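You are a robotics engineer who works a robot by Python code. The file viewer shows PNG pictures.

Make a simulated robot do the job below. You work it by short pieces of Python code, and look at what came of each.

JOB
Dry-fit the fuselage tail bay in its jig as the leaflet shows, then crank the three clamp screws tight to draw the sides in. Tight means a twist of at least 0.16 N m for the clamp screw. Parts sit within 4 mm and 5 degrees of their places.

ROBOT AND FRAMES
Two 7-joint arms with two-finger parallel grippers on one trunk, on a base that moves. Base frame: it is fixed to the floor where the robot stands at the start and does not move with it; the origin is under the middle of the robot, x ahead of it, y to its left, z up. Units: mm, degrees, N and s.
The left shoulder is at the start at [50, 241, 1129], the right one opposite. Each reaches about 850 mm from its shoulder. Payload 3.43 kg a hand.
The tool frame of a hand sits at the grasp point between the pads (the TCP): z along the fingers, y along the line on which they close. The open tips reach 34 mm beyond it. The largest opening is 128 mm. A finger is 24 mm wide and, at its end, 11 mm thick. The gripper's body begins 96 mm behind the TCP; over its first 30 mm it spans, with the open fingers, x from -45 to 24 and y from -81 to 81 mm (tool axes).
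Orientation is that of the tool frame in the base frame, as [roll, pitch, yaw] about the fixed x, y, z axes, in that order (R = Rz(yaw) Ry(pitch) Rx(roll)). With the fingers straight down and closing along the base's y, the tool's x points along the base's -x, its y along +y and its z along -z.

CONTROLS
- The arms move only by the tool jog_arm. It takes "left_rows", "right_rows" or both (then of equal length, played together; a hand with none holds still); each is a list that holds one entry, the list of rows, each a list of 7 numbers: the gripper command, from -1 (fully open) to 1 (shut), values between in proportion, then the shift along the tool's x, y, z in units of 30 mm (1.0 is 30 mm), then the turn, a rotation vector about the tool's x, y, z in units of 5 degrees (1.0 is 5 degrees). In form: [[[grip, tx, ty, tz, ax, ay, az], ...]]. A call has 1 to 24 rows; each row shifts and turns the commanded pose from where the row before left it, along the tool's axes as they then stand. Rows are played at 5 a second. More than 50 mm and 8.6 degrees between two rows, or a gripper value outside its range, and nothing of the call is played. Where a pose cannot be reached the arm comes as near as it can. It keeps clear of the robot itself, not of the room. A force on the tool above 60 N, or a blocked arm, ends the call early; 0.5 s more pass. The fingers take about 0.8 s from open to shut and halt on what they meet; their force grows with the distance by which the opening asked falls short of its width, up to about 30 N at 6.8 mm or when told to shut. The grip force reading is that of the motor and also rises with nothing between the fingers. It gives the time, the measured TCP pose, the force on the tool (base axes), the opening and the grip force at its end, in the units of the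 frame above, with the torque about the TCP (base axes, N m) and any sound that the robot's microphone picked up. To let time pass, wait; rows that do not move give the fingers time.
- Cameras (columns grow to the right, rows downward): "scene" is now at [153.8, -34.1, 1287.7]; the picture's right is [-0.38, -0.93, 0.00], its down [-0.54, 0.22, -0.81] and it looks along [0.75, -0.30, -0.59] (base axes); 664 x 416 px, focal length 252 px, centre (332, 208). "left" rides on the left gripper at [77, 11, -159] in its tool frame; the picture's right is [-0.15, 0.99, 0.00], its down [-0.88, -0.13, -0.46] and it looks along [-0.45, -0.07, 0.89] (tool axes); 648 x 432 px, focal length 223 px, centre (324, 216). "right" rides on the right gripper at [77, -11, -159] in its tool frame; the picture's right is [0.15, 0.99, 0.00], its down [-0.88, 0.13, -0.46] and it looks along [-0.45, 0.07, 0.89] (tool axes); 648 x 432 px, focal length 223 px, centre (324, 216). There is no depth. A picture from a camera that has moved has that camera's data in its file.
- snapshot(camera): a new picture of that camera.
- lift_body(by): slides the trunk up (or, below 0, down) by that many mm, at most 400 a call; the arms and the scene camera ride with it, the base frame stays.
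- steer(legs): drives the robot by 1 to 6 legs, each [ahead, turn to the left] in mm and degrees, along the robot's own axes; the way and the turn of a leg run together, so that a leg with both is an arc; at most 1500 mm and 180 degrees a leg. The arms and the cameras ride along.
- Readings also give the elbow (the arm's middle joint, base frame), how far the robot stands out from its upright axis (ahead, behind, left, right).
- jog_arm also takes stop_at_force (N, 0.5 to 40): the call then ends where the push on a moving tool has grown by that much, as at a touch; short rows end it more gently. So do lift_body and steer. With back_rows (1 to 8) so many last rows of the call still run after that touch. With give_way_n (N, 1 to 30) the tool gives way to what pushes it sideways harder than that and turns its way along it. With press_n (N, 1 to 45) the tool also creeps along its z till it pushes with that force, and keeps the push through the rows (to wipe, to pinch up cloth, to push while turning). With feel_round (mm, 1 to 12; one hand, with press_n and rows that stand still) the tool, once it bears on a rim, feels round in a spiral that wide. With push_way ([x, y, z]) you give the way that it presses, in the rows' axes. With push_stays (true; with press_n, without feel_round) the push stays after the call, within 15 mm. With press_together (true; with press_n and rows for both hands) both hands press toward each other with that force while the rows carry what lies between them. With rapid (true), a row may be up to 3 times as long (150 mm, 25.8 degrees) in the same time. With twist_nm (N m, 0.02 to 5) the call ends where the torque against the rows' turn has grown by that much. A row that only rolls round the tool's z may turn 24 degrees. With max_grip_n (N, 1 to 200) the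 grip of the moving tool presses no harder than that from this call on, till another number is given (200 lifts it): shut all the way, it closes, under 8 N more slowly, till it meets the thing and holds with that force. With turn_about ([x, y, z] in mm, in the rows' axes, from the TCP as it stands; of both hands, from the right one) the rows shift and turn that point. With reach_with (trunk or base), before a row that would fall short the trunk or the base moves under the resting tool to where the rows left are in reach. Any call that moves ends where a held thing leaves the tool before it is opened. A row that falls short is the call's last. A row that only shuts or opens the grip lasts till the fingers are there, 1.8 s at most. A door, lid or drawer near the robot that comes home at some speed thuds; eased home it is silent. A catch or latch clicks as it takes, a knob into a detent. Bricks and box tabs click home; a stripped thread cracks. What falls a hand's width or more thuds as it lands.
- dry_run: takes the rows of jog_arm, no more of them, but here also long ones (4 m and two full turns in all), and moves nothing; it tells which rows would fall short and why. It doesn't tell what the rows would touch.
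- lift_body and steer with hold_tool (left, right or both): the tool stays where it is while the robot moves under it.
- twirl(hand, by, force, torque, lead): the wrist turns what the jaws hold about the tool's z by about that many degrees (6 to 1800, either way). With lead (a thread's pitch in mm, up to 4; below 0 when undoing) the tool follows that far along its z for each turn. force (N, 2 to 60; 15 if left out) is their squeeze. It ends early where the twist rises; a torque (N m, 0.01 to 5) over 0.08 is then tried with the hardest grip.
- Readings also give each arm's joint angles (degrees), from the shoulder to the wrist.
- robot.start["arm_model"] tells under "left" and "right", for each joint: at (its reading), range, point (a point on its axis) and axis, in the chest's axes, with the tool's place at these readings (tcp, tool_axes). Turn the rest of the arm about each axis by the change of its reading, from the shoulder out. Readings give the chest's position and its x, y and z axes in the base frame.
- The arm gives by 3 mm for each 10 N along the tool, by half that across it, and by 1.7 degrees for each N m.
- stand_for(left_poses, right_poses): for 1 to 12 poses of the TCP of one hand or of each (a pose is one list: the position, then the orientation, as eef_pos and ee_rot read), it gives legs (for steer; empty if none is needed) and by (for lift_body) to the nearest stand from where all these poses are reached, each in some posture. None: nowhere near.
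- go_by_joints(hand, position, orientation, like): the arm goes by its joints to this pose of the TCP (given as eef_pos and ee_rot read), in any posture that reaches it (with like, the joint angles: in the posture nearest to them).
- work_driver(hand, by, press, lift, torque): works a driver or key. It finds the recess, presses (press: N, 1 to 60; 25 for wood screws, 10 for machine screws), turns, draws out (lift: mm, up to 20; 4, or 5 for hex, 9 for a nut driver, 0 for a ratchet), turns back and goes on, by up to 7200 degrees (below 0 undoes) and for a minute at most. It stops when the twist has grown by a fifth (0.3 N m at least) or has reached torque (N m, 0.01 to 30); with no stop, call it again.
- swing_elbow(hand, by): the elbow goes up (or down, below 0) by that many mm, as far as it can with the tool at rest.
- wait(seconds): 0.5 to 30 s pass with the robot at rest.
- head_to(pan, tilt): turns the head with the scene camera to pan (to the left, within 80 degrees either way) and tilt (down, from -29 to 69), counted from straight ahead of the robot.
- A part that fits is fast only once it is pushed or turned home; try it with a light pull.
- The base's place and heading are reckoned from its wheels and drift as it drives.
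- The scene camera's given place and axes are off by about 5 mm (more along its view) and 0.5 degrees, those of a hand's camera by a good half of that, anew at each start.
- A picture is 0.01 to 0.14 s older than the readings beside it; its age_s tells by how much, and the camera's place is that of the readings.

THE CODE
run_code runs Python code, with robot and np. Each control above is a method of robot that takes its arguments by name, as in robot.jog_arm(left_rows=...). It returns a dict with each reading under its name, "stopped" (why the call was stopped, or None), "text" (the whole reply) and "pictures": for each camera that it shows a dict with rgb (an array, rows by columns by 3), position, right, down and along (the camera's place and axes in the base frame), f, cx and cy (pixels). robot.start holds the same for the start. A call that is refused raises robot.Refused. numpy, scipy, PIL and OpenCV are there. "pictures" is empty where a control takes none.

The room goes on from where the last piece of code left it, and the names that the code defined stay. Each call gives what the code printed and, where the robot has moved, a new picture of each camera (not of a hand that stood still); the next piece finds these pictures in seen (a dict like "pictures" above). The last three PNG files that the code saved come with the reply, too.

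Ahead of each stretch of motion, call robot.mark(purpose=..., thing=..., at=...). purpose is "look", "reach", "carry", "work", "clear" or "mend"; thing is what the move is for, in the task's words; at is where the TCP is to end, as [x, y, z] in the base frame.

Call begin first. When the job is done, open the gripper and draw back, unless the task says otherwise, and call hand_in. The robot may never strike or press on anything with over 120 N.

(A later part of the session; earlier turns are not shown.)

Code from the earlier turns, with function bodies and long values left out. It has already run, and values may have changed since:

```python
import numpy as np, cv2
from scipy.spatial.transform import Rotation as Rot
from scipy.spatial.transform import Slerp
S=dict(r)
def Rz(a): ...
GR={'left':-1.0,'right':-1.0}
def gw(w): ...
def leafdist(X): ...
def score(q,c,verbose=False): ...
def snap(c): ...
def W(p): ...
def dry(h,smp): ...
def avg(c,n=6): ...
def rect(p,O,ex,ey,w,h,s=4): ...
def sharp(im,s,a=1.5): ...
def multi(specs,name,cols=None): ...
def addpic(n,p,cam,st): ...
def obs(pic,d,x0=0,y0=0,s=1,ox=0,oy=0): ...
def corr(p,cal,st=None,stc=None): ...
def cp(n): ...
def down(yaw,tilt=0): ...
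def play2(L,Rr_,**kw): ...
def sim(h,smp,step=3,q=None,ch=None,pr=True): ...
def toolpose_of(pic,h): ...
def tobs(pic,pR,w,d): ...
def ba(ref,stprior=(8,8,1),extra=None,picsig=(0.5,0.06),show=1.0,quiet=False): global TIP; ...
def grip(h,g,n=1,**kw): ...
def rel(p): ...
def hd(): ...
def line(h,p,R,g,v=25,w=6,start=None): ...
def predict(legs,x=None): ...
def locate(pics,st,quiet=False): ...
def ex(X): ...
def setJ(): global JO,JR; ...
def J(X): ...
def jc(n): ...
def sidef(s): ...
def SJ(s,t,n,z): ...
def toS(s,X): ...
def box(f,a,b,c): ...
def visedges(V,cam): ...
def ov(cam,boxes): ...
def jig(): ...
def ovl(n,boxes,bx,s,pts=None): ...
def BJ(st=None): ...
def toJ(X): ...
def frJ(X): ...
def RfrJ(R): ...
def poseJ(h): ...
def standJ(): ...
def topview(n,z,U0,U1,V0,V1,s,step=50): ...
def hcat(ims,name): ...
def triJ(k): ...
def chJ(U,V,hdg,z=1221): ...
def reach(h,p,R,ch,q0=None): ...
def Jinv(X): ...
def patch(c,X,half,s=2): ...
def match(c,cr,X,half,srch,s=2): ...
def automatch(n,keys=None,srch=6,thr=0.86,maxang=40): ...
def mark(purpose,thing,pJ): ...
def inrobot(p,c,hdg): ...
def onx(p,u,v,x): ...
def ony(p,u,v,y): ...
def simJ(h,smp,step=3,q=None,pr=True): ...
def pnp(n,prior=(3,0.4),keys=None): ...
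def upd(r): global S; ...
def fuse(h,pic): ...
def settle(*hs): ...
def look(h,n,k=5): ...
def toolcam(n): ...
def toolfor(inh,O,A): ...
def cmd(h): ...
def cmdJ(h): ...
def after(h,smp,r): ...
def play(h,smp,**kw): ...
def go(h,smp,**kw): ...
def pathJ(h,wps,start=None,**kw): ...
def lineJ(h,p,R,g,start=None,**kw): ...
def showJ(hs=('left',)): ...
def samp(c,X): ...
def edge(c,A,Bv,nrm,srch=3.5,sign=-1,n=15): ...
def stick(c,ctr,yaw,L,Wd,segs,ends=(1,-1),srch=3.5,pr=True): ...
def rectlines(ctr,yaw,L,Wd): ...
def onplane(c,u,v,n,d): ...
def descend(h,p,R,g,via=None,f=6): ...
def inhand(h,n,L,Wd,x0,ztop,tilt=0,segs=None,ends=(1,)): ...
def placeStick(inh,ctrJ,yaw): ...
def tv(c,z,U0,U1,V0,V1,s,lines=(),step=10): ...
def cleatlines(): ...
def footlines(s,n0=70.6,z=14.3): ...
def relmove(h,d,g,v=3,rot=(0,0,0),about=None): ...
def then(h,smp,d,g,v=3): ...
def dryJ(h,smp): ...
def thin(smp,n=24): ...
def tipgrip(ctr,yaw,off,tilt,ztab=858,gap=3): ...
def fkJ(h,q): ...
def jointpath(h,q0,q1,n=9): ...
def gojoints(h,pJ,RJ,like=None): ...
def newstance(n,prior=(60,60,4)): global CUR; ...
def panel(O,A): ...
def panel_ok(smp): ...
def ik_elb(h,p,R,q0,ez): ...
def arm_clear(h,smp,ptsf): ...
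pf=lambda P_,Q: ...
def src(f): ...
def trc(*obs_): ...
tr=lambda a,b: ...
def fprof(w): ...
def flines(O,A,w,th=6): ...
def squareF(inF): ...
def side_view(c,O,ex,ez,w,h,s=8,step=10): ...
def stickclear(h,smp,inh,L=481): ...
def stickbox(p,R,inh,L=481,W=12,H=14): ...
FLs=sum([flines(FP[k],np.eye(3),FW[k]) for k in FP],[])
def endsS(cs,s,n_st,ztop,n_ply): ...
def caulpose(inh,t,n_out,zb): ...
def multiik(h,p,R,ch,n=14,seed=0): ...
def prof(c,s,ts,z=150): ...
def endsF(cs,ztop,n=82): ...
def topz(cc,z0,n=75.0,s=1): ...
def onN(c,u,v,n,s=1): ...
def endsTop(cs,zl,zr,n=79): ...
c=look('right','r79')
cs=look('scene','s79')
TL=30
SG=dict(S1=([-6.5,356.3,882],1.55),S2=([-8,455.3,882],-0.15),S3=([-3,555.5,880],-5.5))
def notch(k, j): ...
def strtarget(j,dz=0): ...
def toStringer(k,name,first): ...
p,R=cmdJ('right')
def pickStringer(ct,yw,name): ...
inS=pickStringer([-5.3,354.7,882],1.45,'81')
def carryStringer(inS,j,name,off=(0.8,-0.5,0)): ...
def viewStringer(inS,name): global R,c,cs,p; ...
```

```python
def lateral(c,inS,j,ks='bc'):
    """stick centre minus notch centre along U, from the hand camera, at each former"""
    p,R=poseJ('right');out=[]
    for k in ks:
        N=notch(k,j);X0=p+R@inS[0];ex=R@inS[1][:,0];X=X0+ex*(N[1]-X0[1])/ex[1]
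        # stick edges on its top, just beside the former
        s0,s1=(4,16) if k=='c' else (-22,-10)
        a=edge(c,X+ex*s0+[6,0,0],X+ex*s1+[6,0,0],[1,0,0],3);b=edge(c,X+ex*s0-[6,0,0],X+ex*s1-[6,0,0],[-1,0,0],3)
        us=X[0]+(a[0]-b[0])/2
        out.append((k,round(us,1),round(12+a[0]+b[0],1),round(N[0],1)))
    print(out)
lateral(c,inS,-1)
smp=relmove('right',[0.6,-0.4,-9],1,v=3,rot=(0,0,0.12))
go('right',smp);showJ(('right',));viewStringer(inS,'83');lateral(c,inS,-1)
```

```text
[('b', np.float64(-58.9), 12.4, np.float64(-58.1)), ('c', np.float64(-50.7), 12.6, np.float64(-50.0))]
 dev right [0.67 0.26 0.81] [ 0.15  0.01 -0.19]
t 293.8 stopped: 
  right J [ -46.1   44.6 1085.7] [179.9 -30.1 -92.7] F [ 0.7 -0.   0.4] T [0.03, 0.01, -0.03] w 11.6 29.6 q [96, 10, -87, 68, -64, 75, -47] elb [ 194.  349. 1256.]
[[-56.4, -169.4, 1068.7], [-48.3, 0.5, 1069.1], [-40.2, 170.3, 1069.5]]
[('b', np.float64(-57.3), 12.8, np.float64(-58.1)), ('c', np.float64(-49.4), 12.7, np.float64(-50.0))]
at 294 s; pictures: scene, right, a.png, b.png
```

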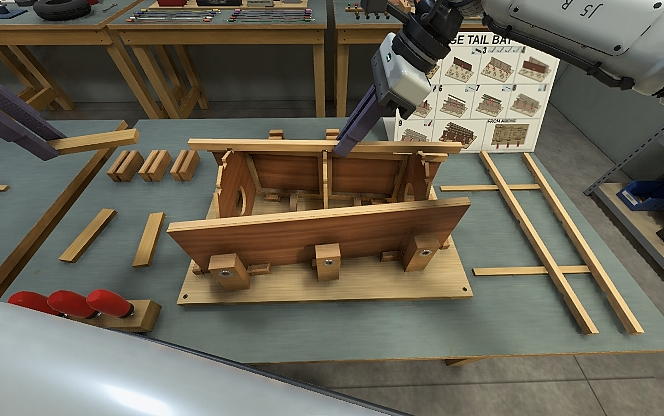

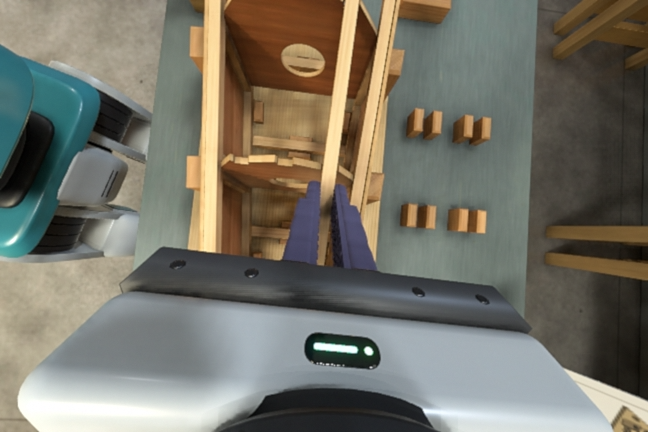

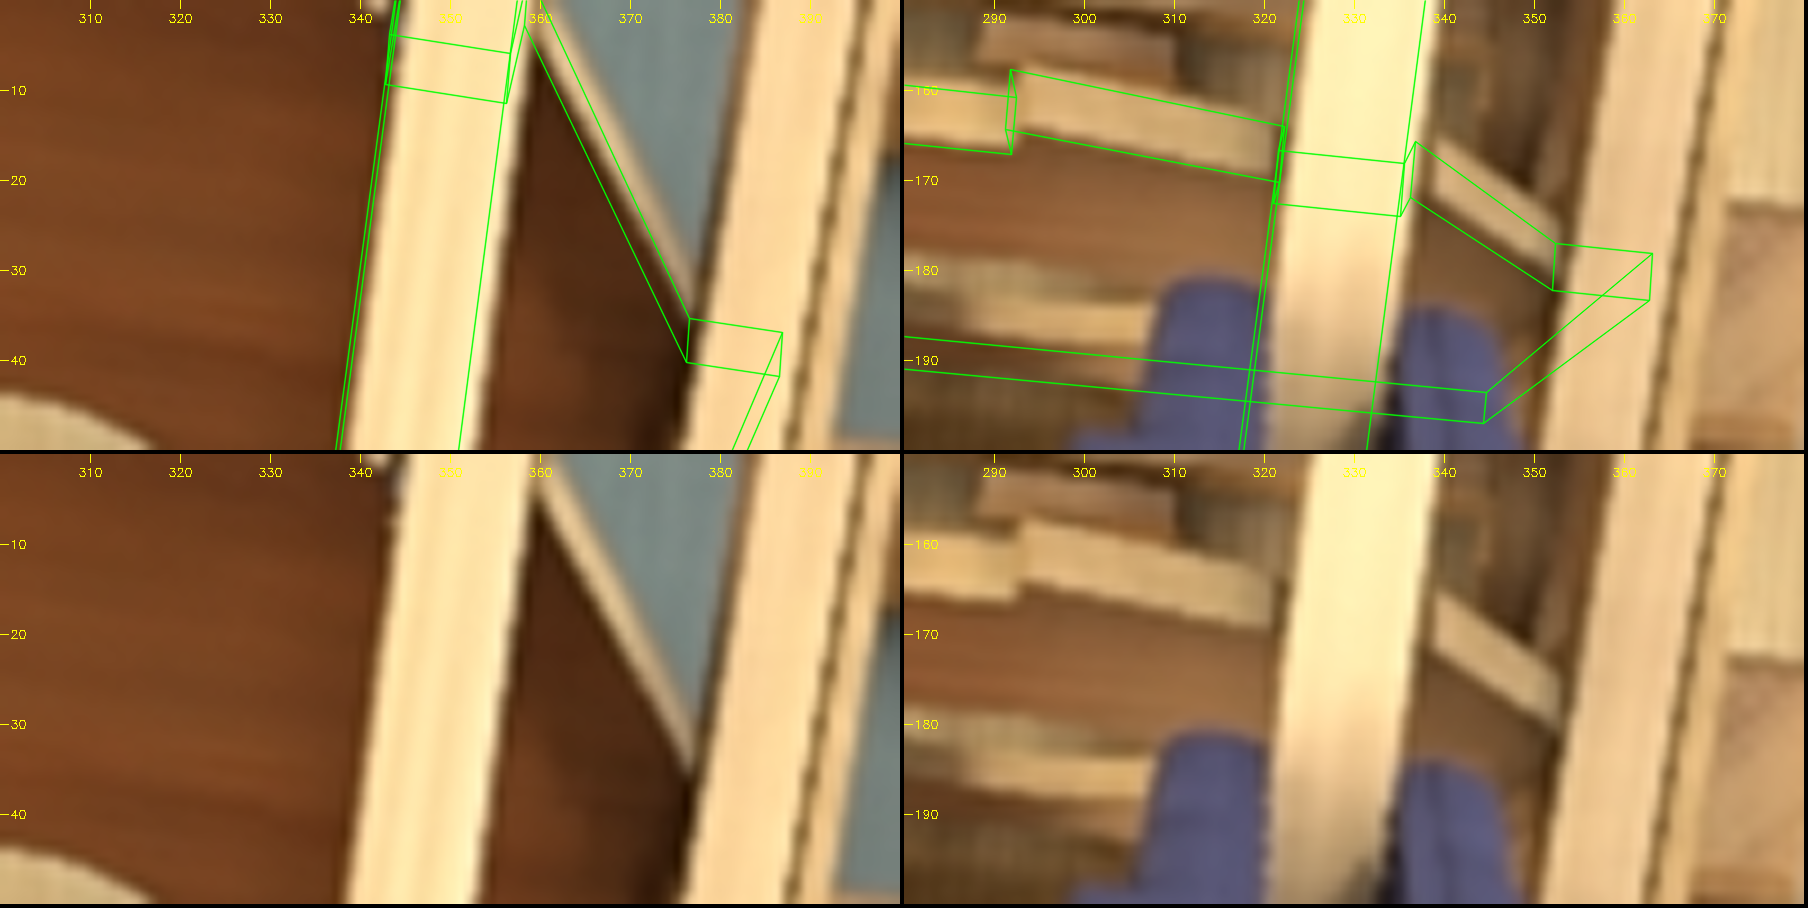

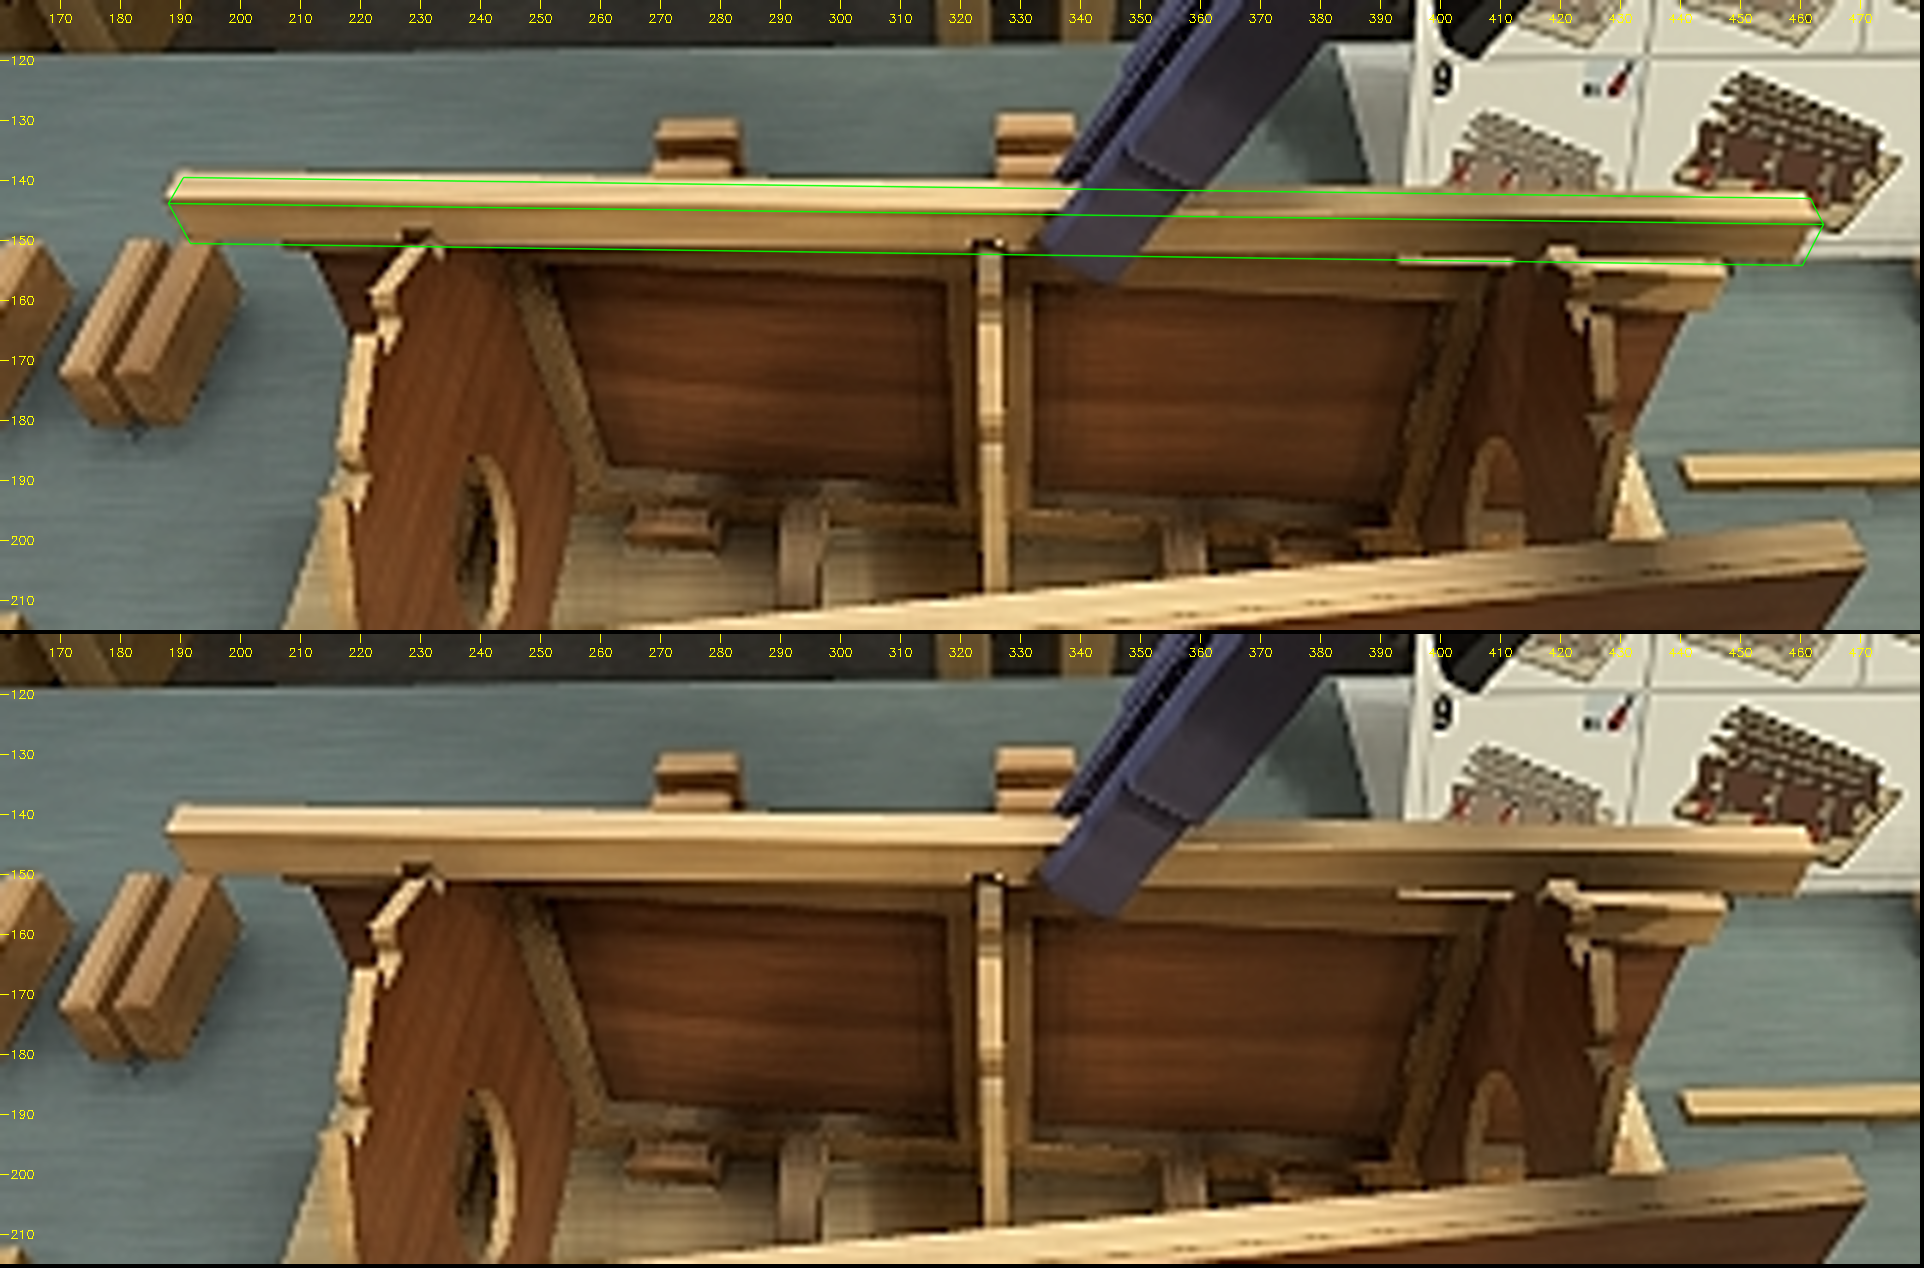

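```python
smp=relmove('right',[-0.3,0,-13.2],1,v=2.7)
go('right',smp,stop_at_force=4);showJ(('right',));viewStringer(inS,'84');lateral(c,inS,-1)
def topzS(cs,j,z0):
    ct,yw=strtarget(j);ex=Rz(yw)[:,0];o=[]
    for s_ in(225,190,120,-100,-140,-200):
        X=ct+ex*s_+[6,0,0];X[2]=z0
        a=edge(cs,X-ex*8,X+ex*8,[0,0,-1],srch=8,sign=-1);o.append((round(X[1]),round(z0-a[0],1),round(a[1])))
    print(o)
topzS(cs,-1,1058)
```

```text
dev right [-0.21 -0.84  1.05] [-0.13 -0.02 -0.06]
t 295.1 stopped: 
  right J [ -47.1   43.6 1073. ] [179.9 -30.3 -92.6] F [-0.2 -0.2 -0.2] T [0.04, 0.01, 0.01] w 11.6 30.6 q [95, 10, -87, 68, -65, 74, -47] elb [ 195.  351. 1247.]
[[-57.1, -170.4, 1056.8], [-49.2, -0.6, 1056.6], [-41.3, 169.2, 1056.3]]
[('b', np.float64(-58.2), 12.9, np.float64(-58.1)), ('c', np.float64(-50.2), 12.5, np.float64(-50.0))]
[(-224, 1056.1, 35), (-189, 1056.7, 51), (-119, 1055.7, 31), (101, 1054.9, 23), (141, 1055.7, 34), (201, 1056.6, 38)]
at 295 s; pictures: scene, right, a.png, b.png
```

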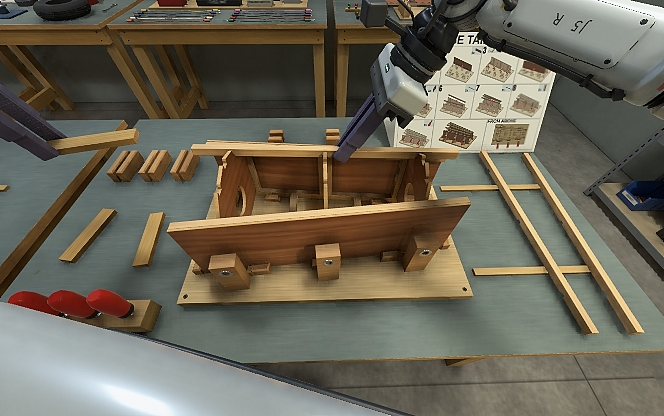

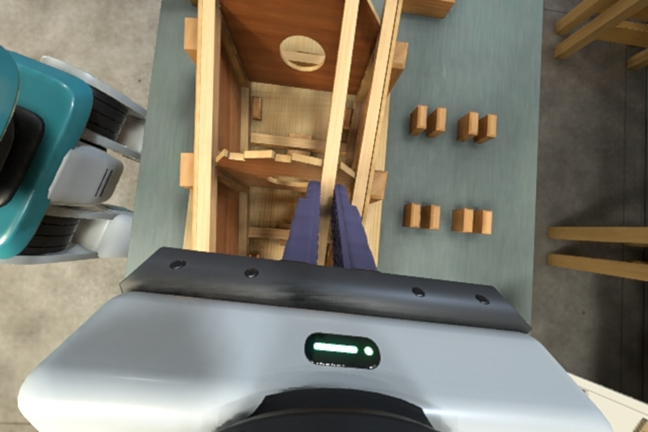

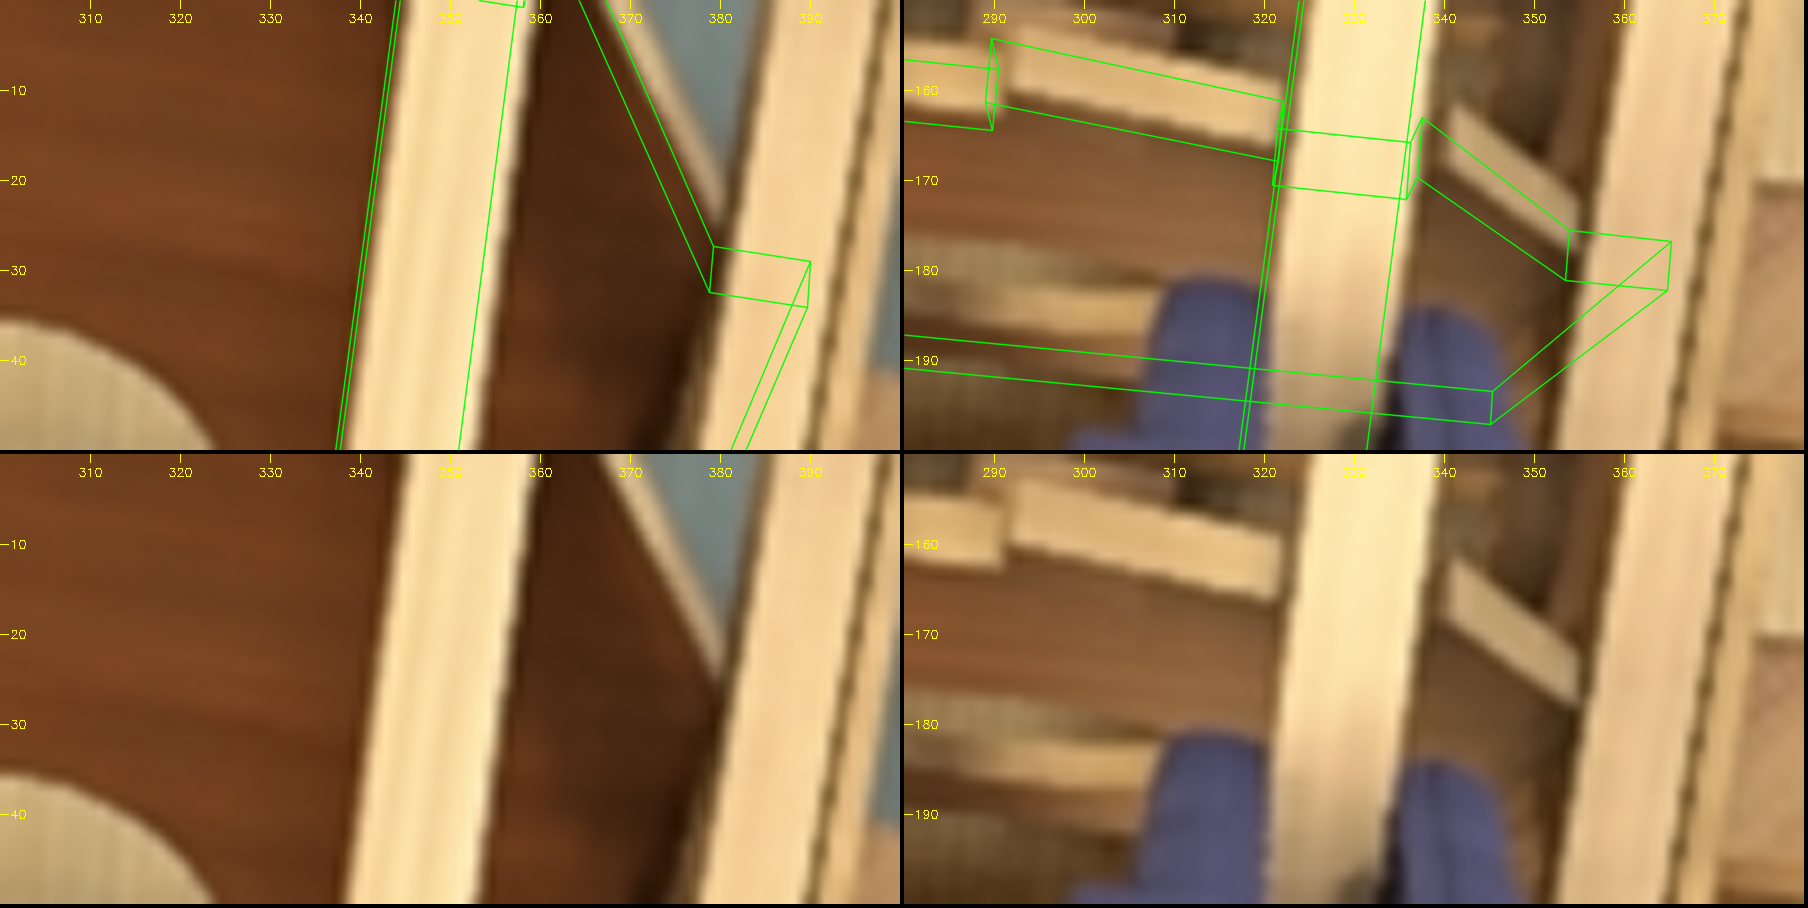

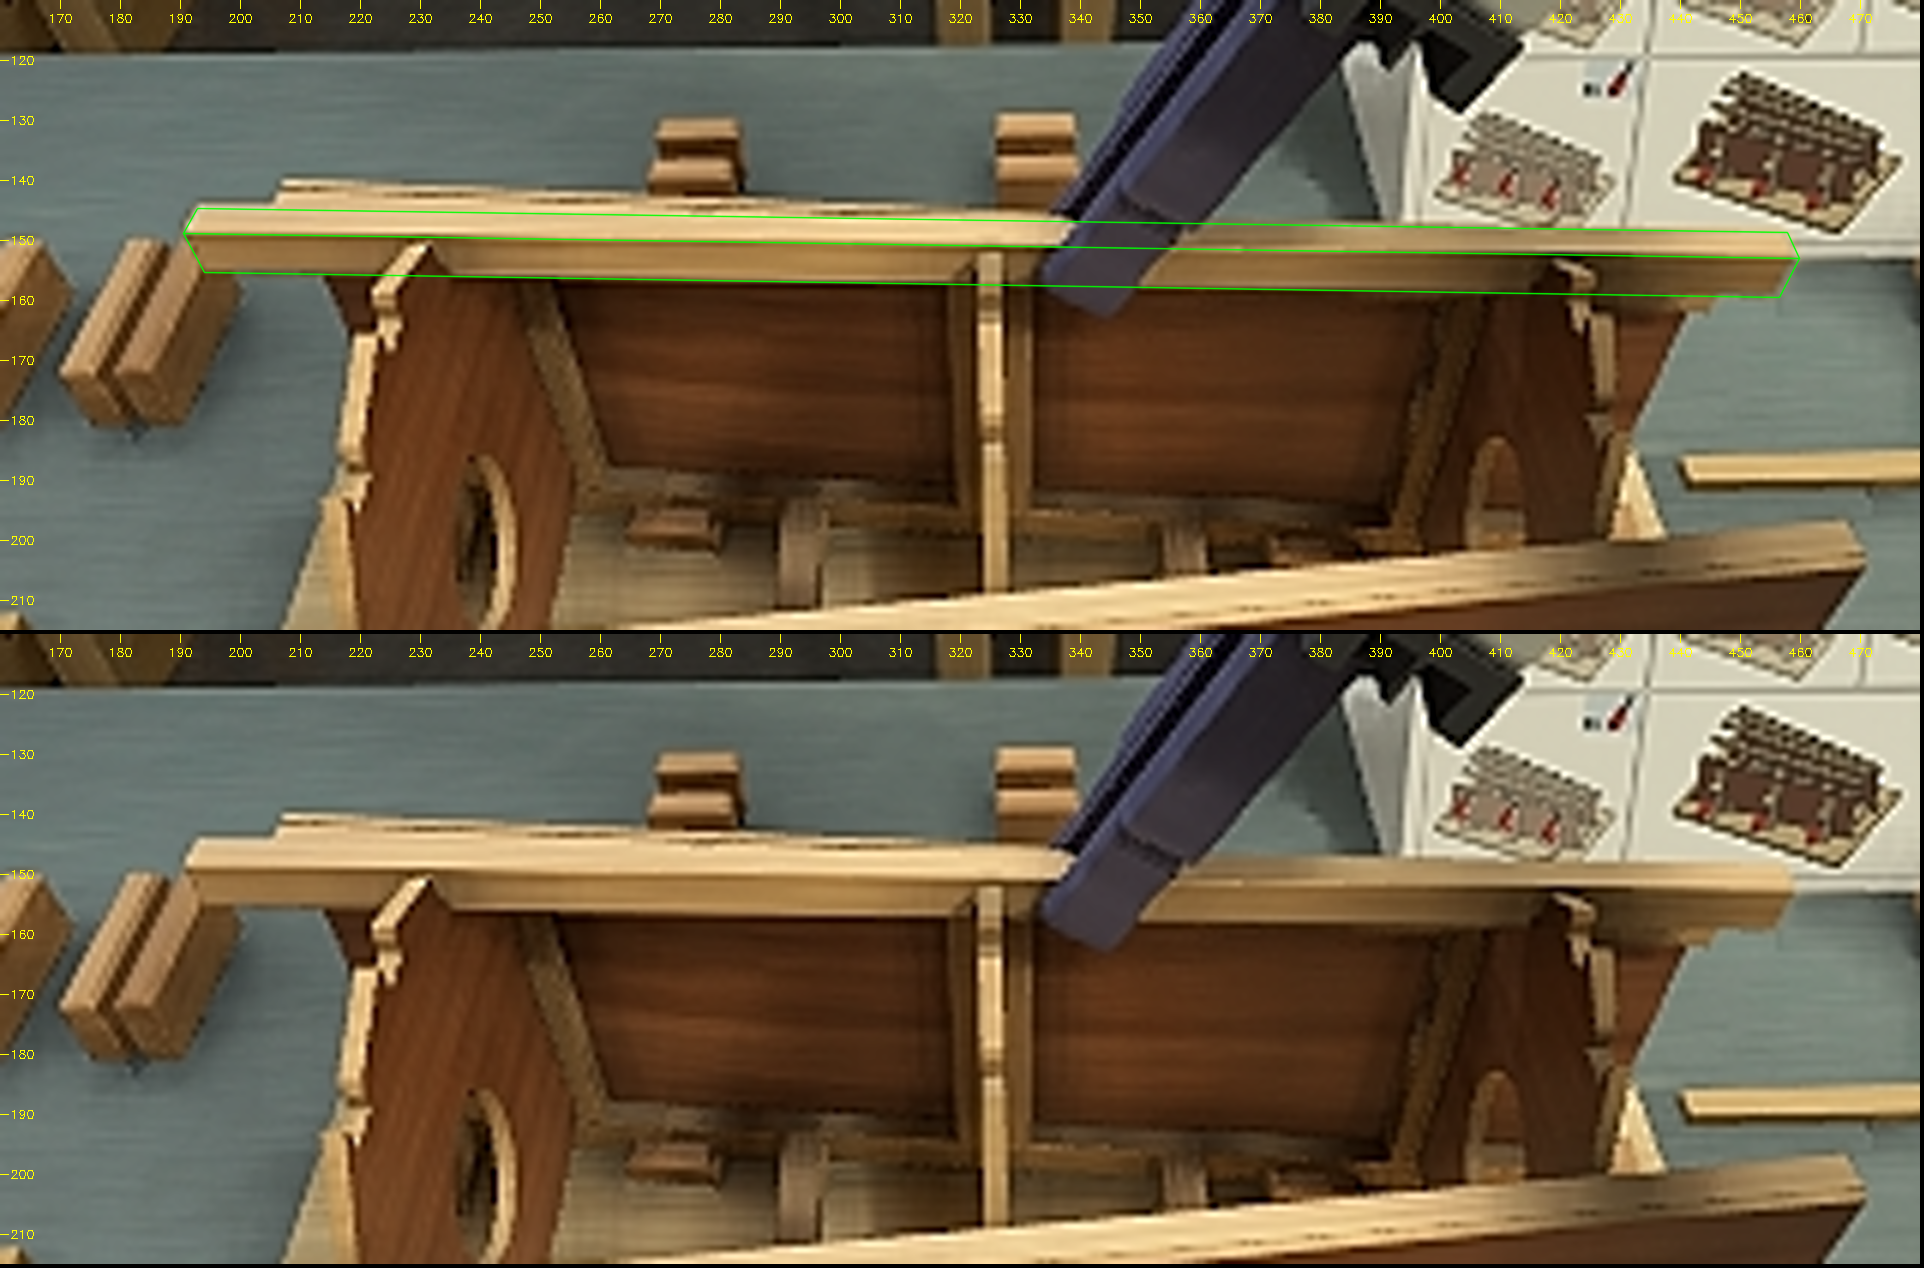

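```python
p,R=cmdJ('right')
mark('clear','stringer',p+[0,10,60])
grip('right',gw(20));cs=look('scene','s85a');topzS(cs,-1,1056)
m=toStringer('S2','85',p+[0,4,26]);topzS(jc('s85'),-1,1056)
```

```text
[(-224, 1056.1, 43), (-189, 1056.6, 40), (-119, 1055.6, 38), (101, 1055.0, 15), (141, 1055.8, 28), (201, 1056.7, 60)]
19
0 [ 96  10 -87  68 -65  75 -47] 0.0 tcp [ -47.   45. 1081.] elb [ 194.  349. 1252.]
3 [ 99  13 -86  70 -64  76 -43] 0.0 tcp [ -47.   62. 1110.] elb [ 202.  362. 1267.]
6 [103  33 -89  92 -69  69 -18] 0.0 tcp [ -15.  151. 1122.] elb [ 267.  449. 1281.]
9 [108  50 -92 108 -77  68   2] 0.0 tcp [  22.  242. 1124.] elb [ 345.  504. 1283.]
12 [108  64 -96 114 -86  67  16] 0.0 tcp [  44.  334. 1099.] elb [ 410.  530. 1265.]
15 [ 101   70 -101  110  -98   60   22] 0.0 tcp [  38.  430. 1025.] elb [ 439.  538. 1239.]
18 [  92   69 -106  105 -107   48   27] 0.0 tcp [ 36. 455. 939.] elb [ 433.  538. 1218.]
 dev right [-2.58  4.48  0.73] [ 0.05 -0.27  0.56]
t 300.2 stopped: 
  right J [ 33.4 459.7 939.4] [ 179.9  -29.7 -179.6] F [ 0.4 -0.3  0.8] T [0.0, -0.05, 0.01] w 26.1 0.2 q [94, 69, -108, 104, -105, 48, 25] elb [ 431.  539. 1220.]
stick [-11.7 455.6 882. ] -0.13 widths [12.6 12.5 12.5] grad [39.1 52.5 51.7] ends [0.1 2.2]
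[(-224, 1056.7, 22), (-189, 1055.2, 38), (-119, 1056.4, 31), (101, 1055.8, 44), (141, 1056.4, 57), (201, 1055.6, 29)]
at 300 s; pictures: scene, right
```

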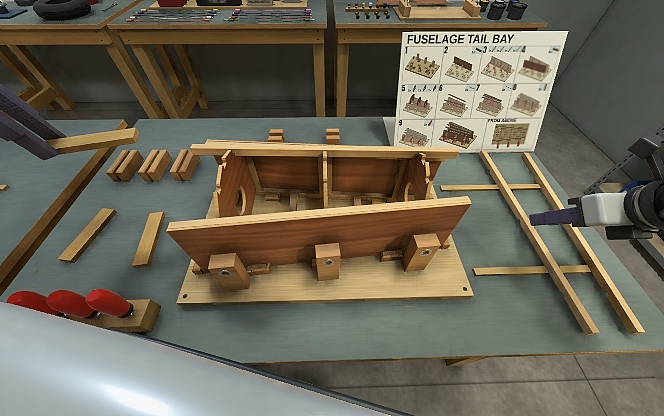

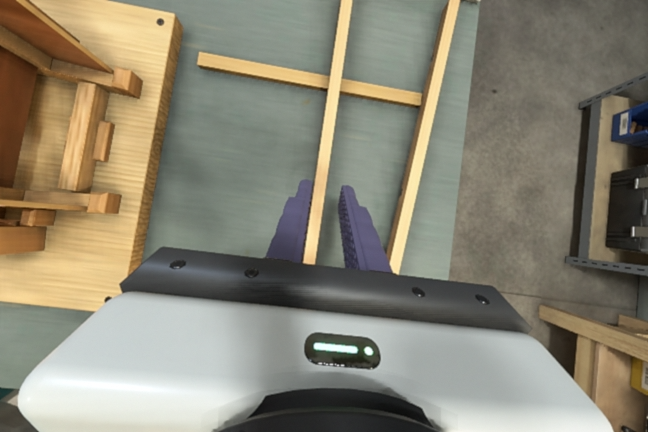

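```python
inS=pickStringer([-7.1,455.2,882],-0.13,'86');print(inS[0])
assert 10.5<S['right_width']<12.5
carryStringer(inS,0,'87',off=(1.0,-0.5,0));lateral(c,inS,0)
print([np.round(notch(k,0),1).tolist() for k in 'bca'])
```

```text
dev right [ 2.28 -1.93  0.38] [-0.02  0.21 -0.48]
t 302.5 stopped: 
  right J [ 39.2 453.2 897.1] [-180.   -30.2  179.4] F [ 0.6 -0.6 -0.2] T [0.0, 0.0, 0.0] w 11.0 29.7 q [88, 68, -110, 104, -112, 42, 32] elb [ 423.  537. 1211.]
stick [ -7.1 454.8 882. ] -0.43 widths [12.7 12.6 12.5] grad [55.5 61.2 62.3] ends []
[32.4  0.  36.3]
23
0 [  89   68 -110  103 -111   43   30] 0.0 tcp [ 38. 454. 904.] elb [ 426.  536. 1212.]
4 [ 101   70 -104  110 -102   58   29] 0.0 tcp [  38.  433. 1011.] elb [ 437.  537. 1240.]
8 [113  62 -96 113 -89  72  29] 0.0 tcp [  38.  350. 1129.] elb [ 405.  525. 1282.]
12 [110  51 -91 109 -79  69  10] 0.0 tcp [  25.  250. 1141.] elb [ 352.  504. 1292.]
16 [105  37 -87  98 -69  71 -14] 0.0 tcp [  10.  158. 1143.] elb [ 285.  462. 1288.]
20 [101  18 -83  79 -62  79 -41] 0.0 tcp [  -5.   67. 1141.] elb [ 217.  384. 1279.]
22 [ 97  15 -85  78 -64  76 -43] 0.0 tcp [  -7.   47. 1103.] elb [ 207.  372. 1261.]
[2000, 2000, 2000, 2000, 2000, 2000, 2000, 2000, 2000, 2000, 1111, 1111, 1112, 1112, 1113, 1113, 1113, 1114, 1114, 1114, 1112, 1092, 1074]
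 dev right [-0.86 -2.54 -0.3 ] [ 0.15  0.19 -0.38]
t 307.6 stopped: 
  right J [  -7.6   44.3 1102.8] [179.8 -30.1 -90.3] F [ 0.2 -0.3 -0.8] T [0.05, -0.01, 0.03] w 11.0 30.2 q [98, 15, -86, 78, -64, 75, -42] elb [ 206.  370. 1265.]
[[-9.3, -172.0, 1087.1], [-8.0, -2.0, 1087.6], [-6.7, 168.0, 1088.0]]
[('b', np.float64(-10.4), 12.2, np.float64(-8.1)), ('c', np.float64(-9.1), 12.4, np.float64(-7.5))]
[[-8.1, -168.8, 1056.0], [-7.5, 1.9, 1056.0], [-7.7, 170.0, 1056.0]]
at 308 s; pictures: scene, right, a.png, b.png
```

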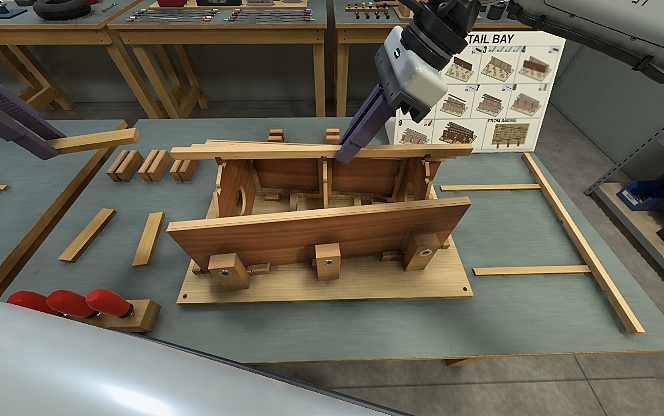

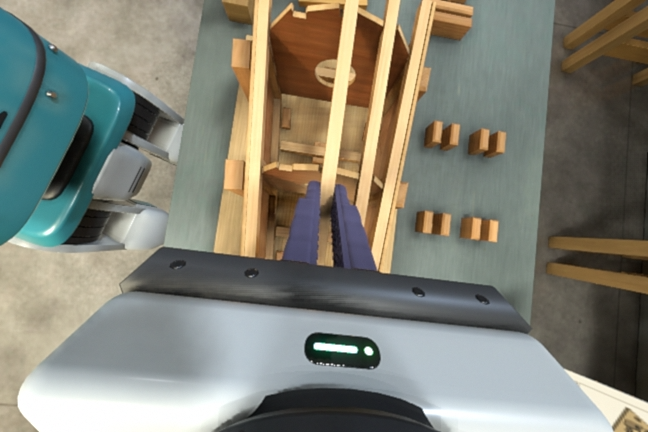

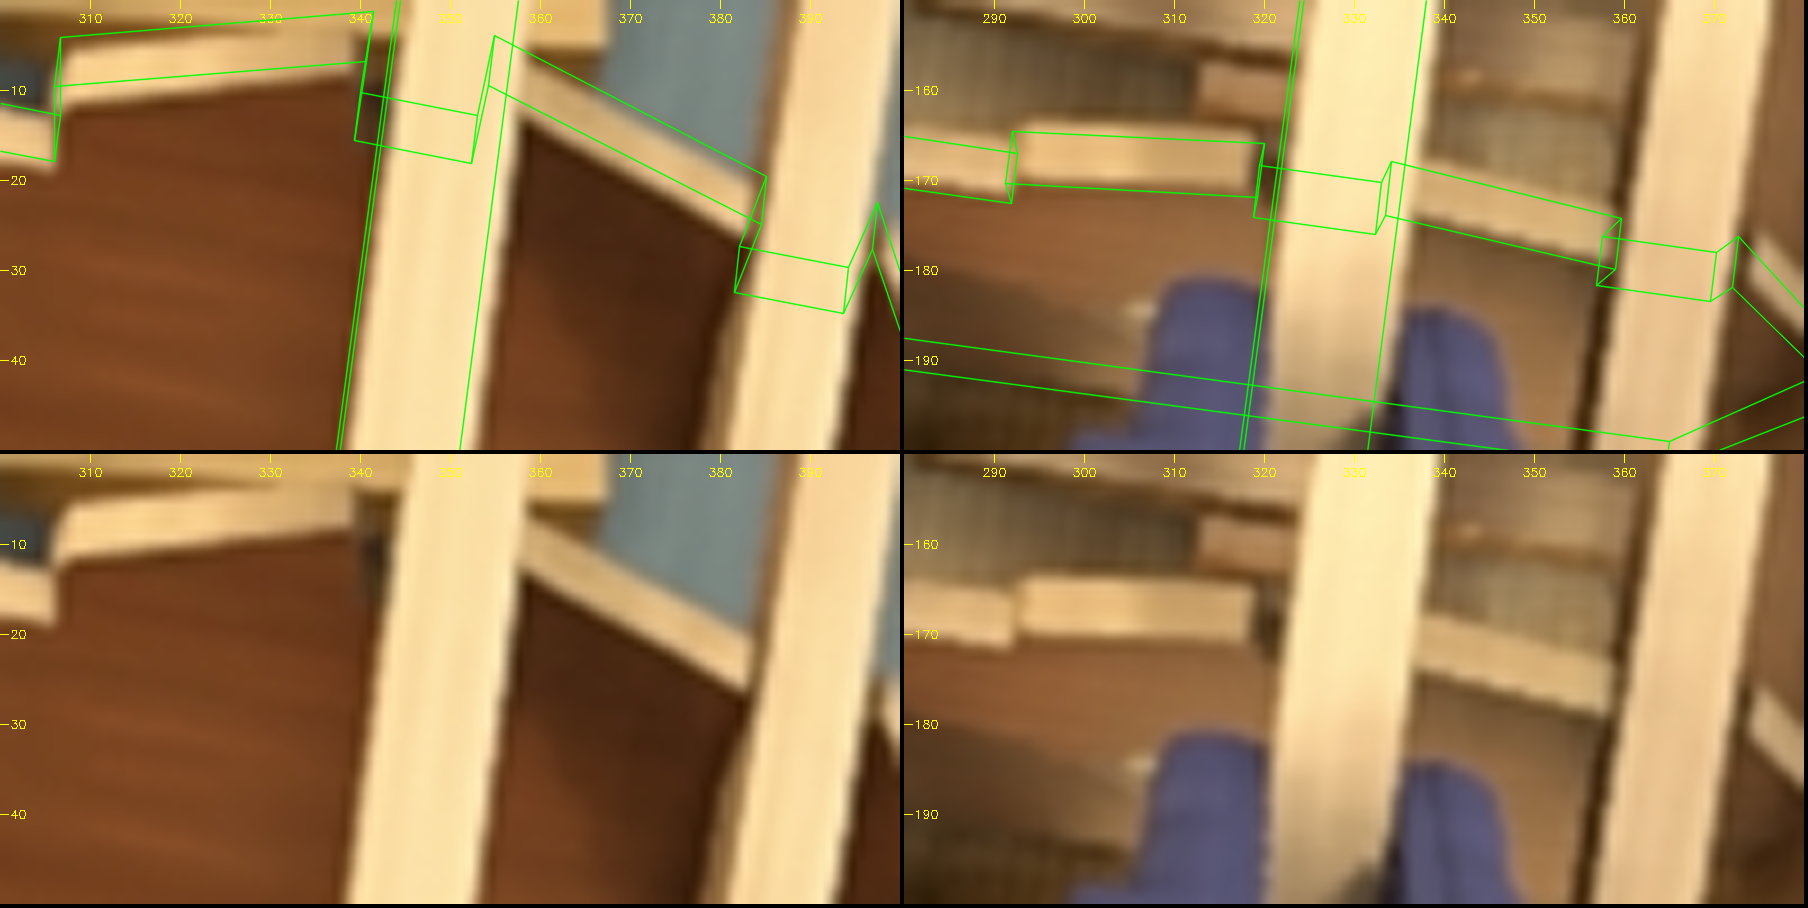

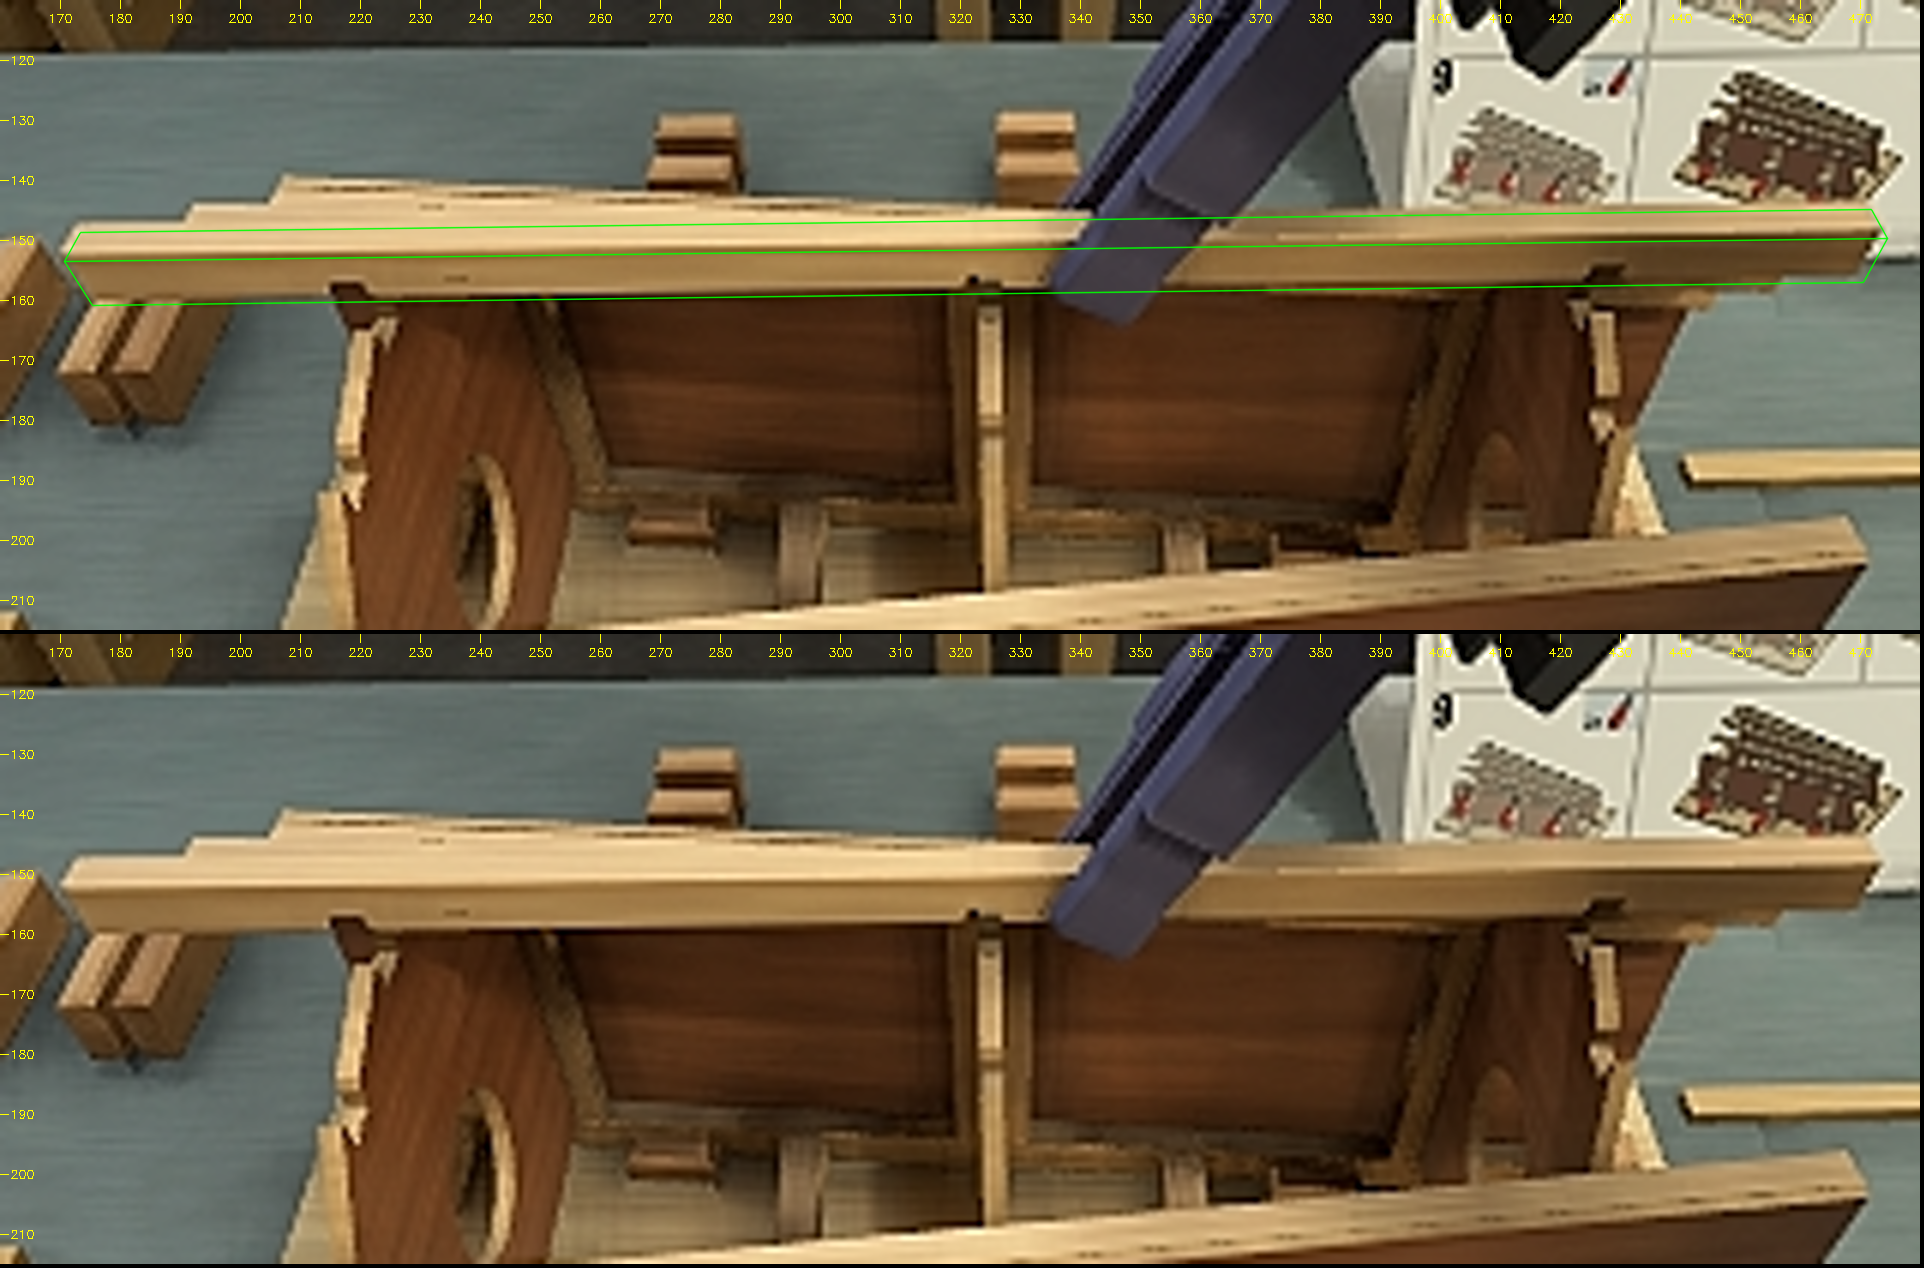

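```python
smp=relmove('right',[1.5,0.3,-10],1,v=3,rot=(0,0,0.27))
go('right',smp);showJ(('right',));viewStringer(inS,'88');lateral(c,inS,0)
```

```text
dev right [-0.3  -0.83 -0.1 ] [ 0.21  0.1  -0.04]
t 308.6 stopped: 
  right J [  -5.8   45.4 1092.9] [179.8 -29.9 -89.9] F [ 0.2 -0.1 -0.5] T [0.03, 0.03, 0.02] w 11.0 29.8 q [97, 15, -86, 79, -64, 75, -43] elb [ 204.  375. 1258.]
[[-5.8, -170.8, 1076.8], [-5.8, -0.8, 1077.6], [-5.9, 169.2, 1078.4]]
[('b', np.float64(-6.7), 13.0, np.float64(-8.1)), ('c', np.float64(-7.0), 12.5, np.float64(-7.5))]
at 309 s; pictures: scene, right, a.png, b.png
```

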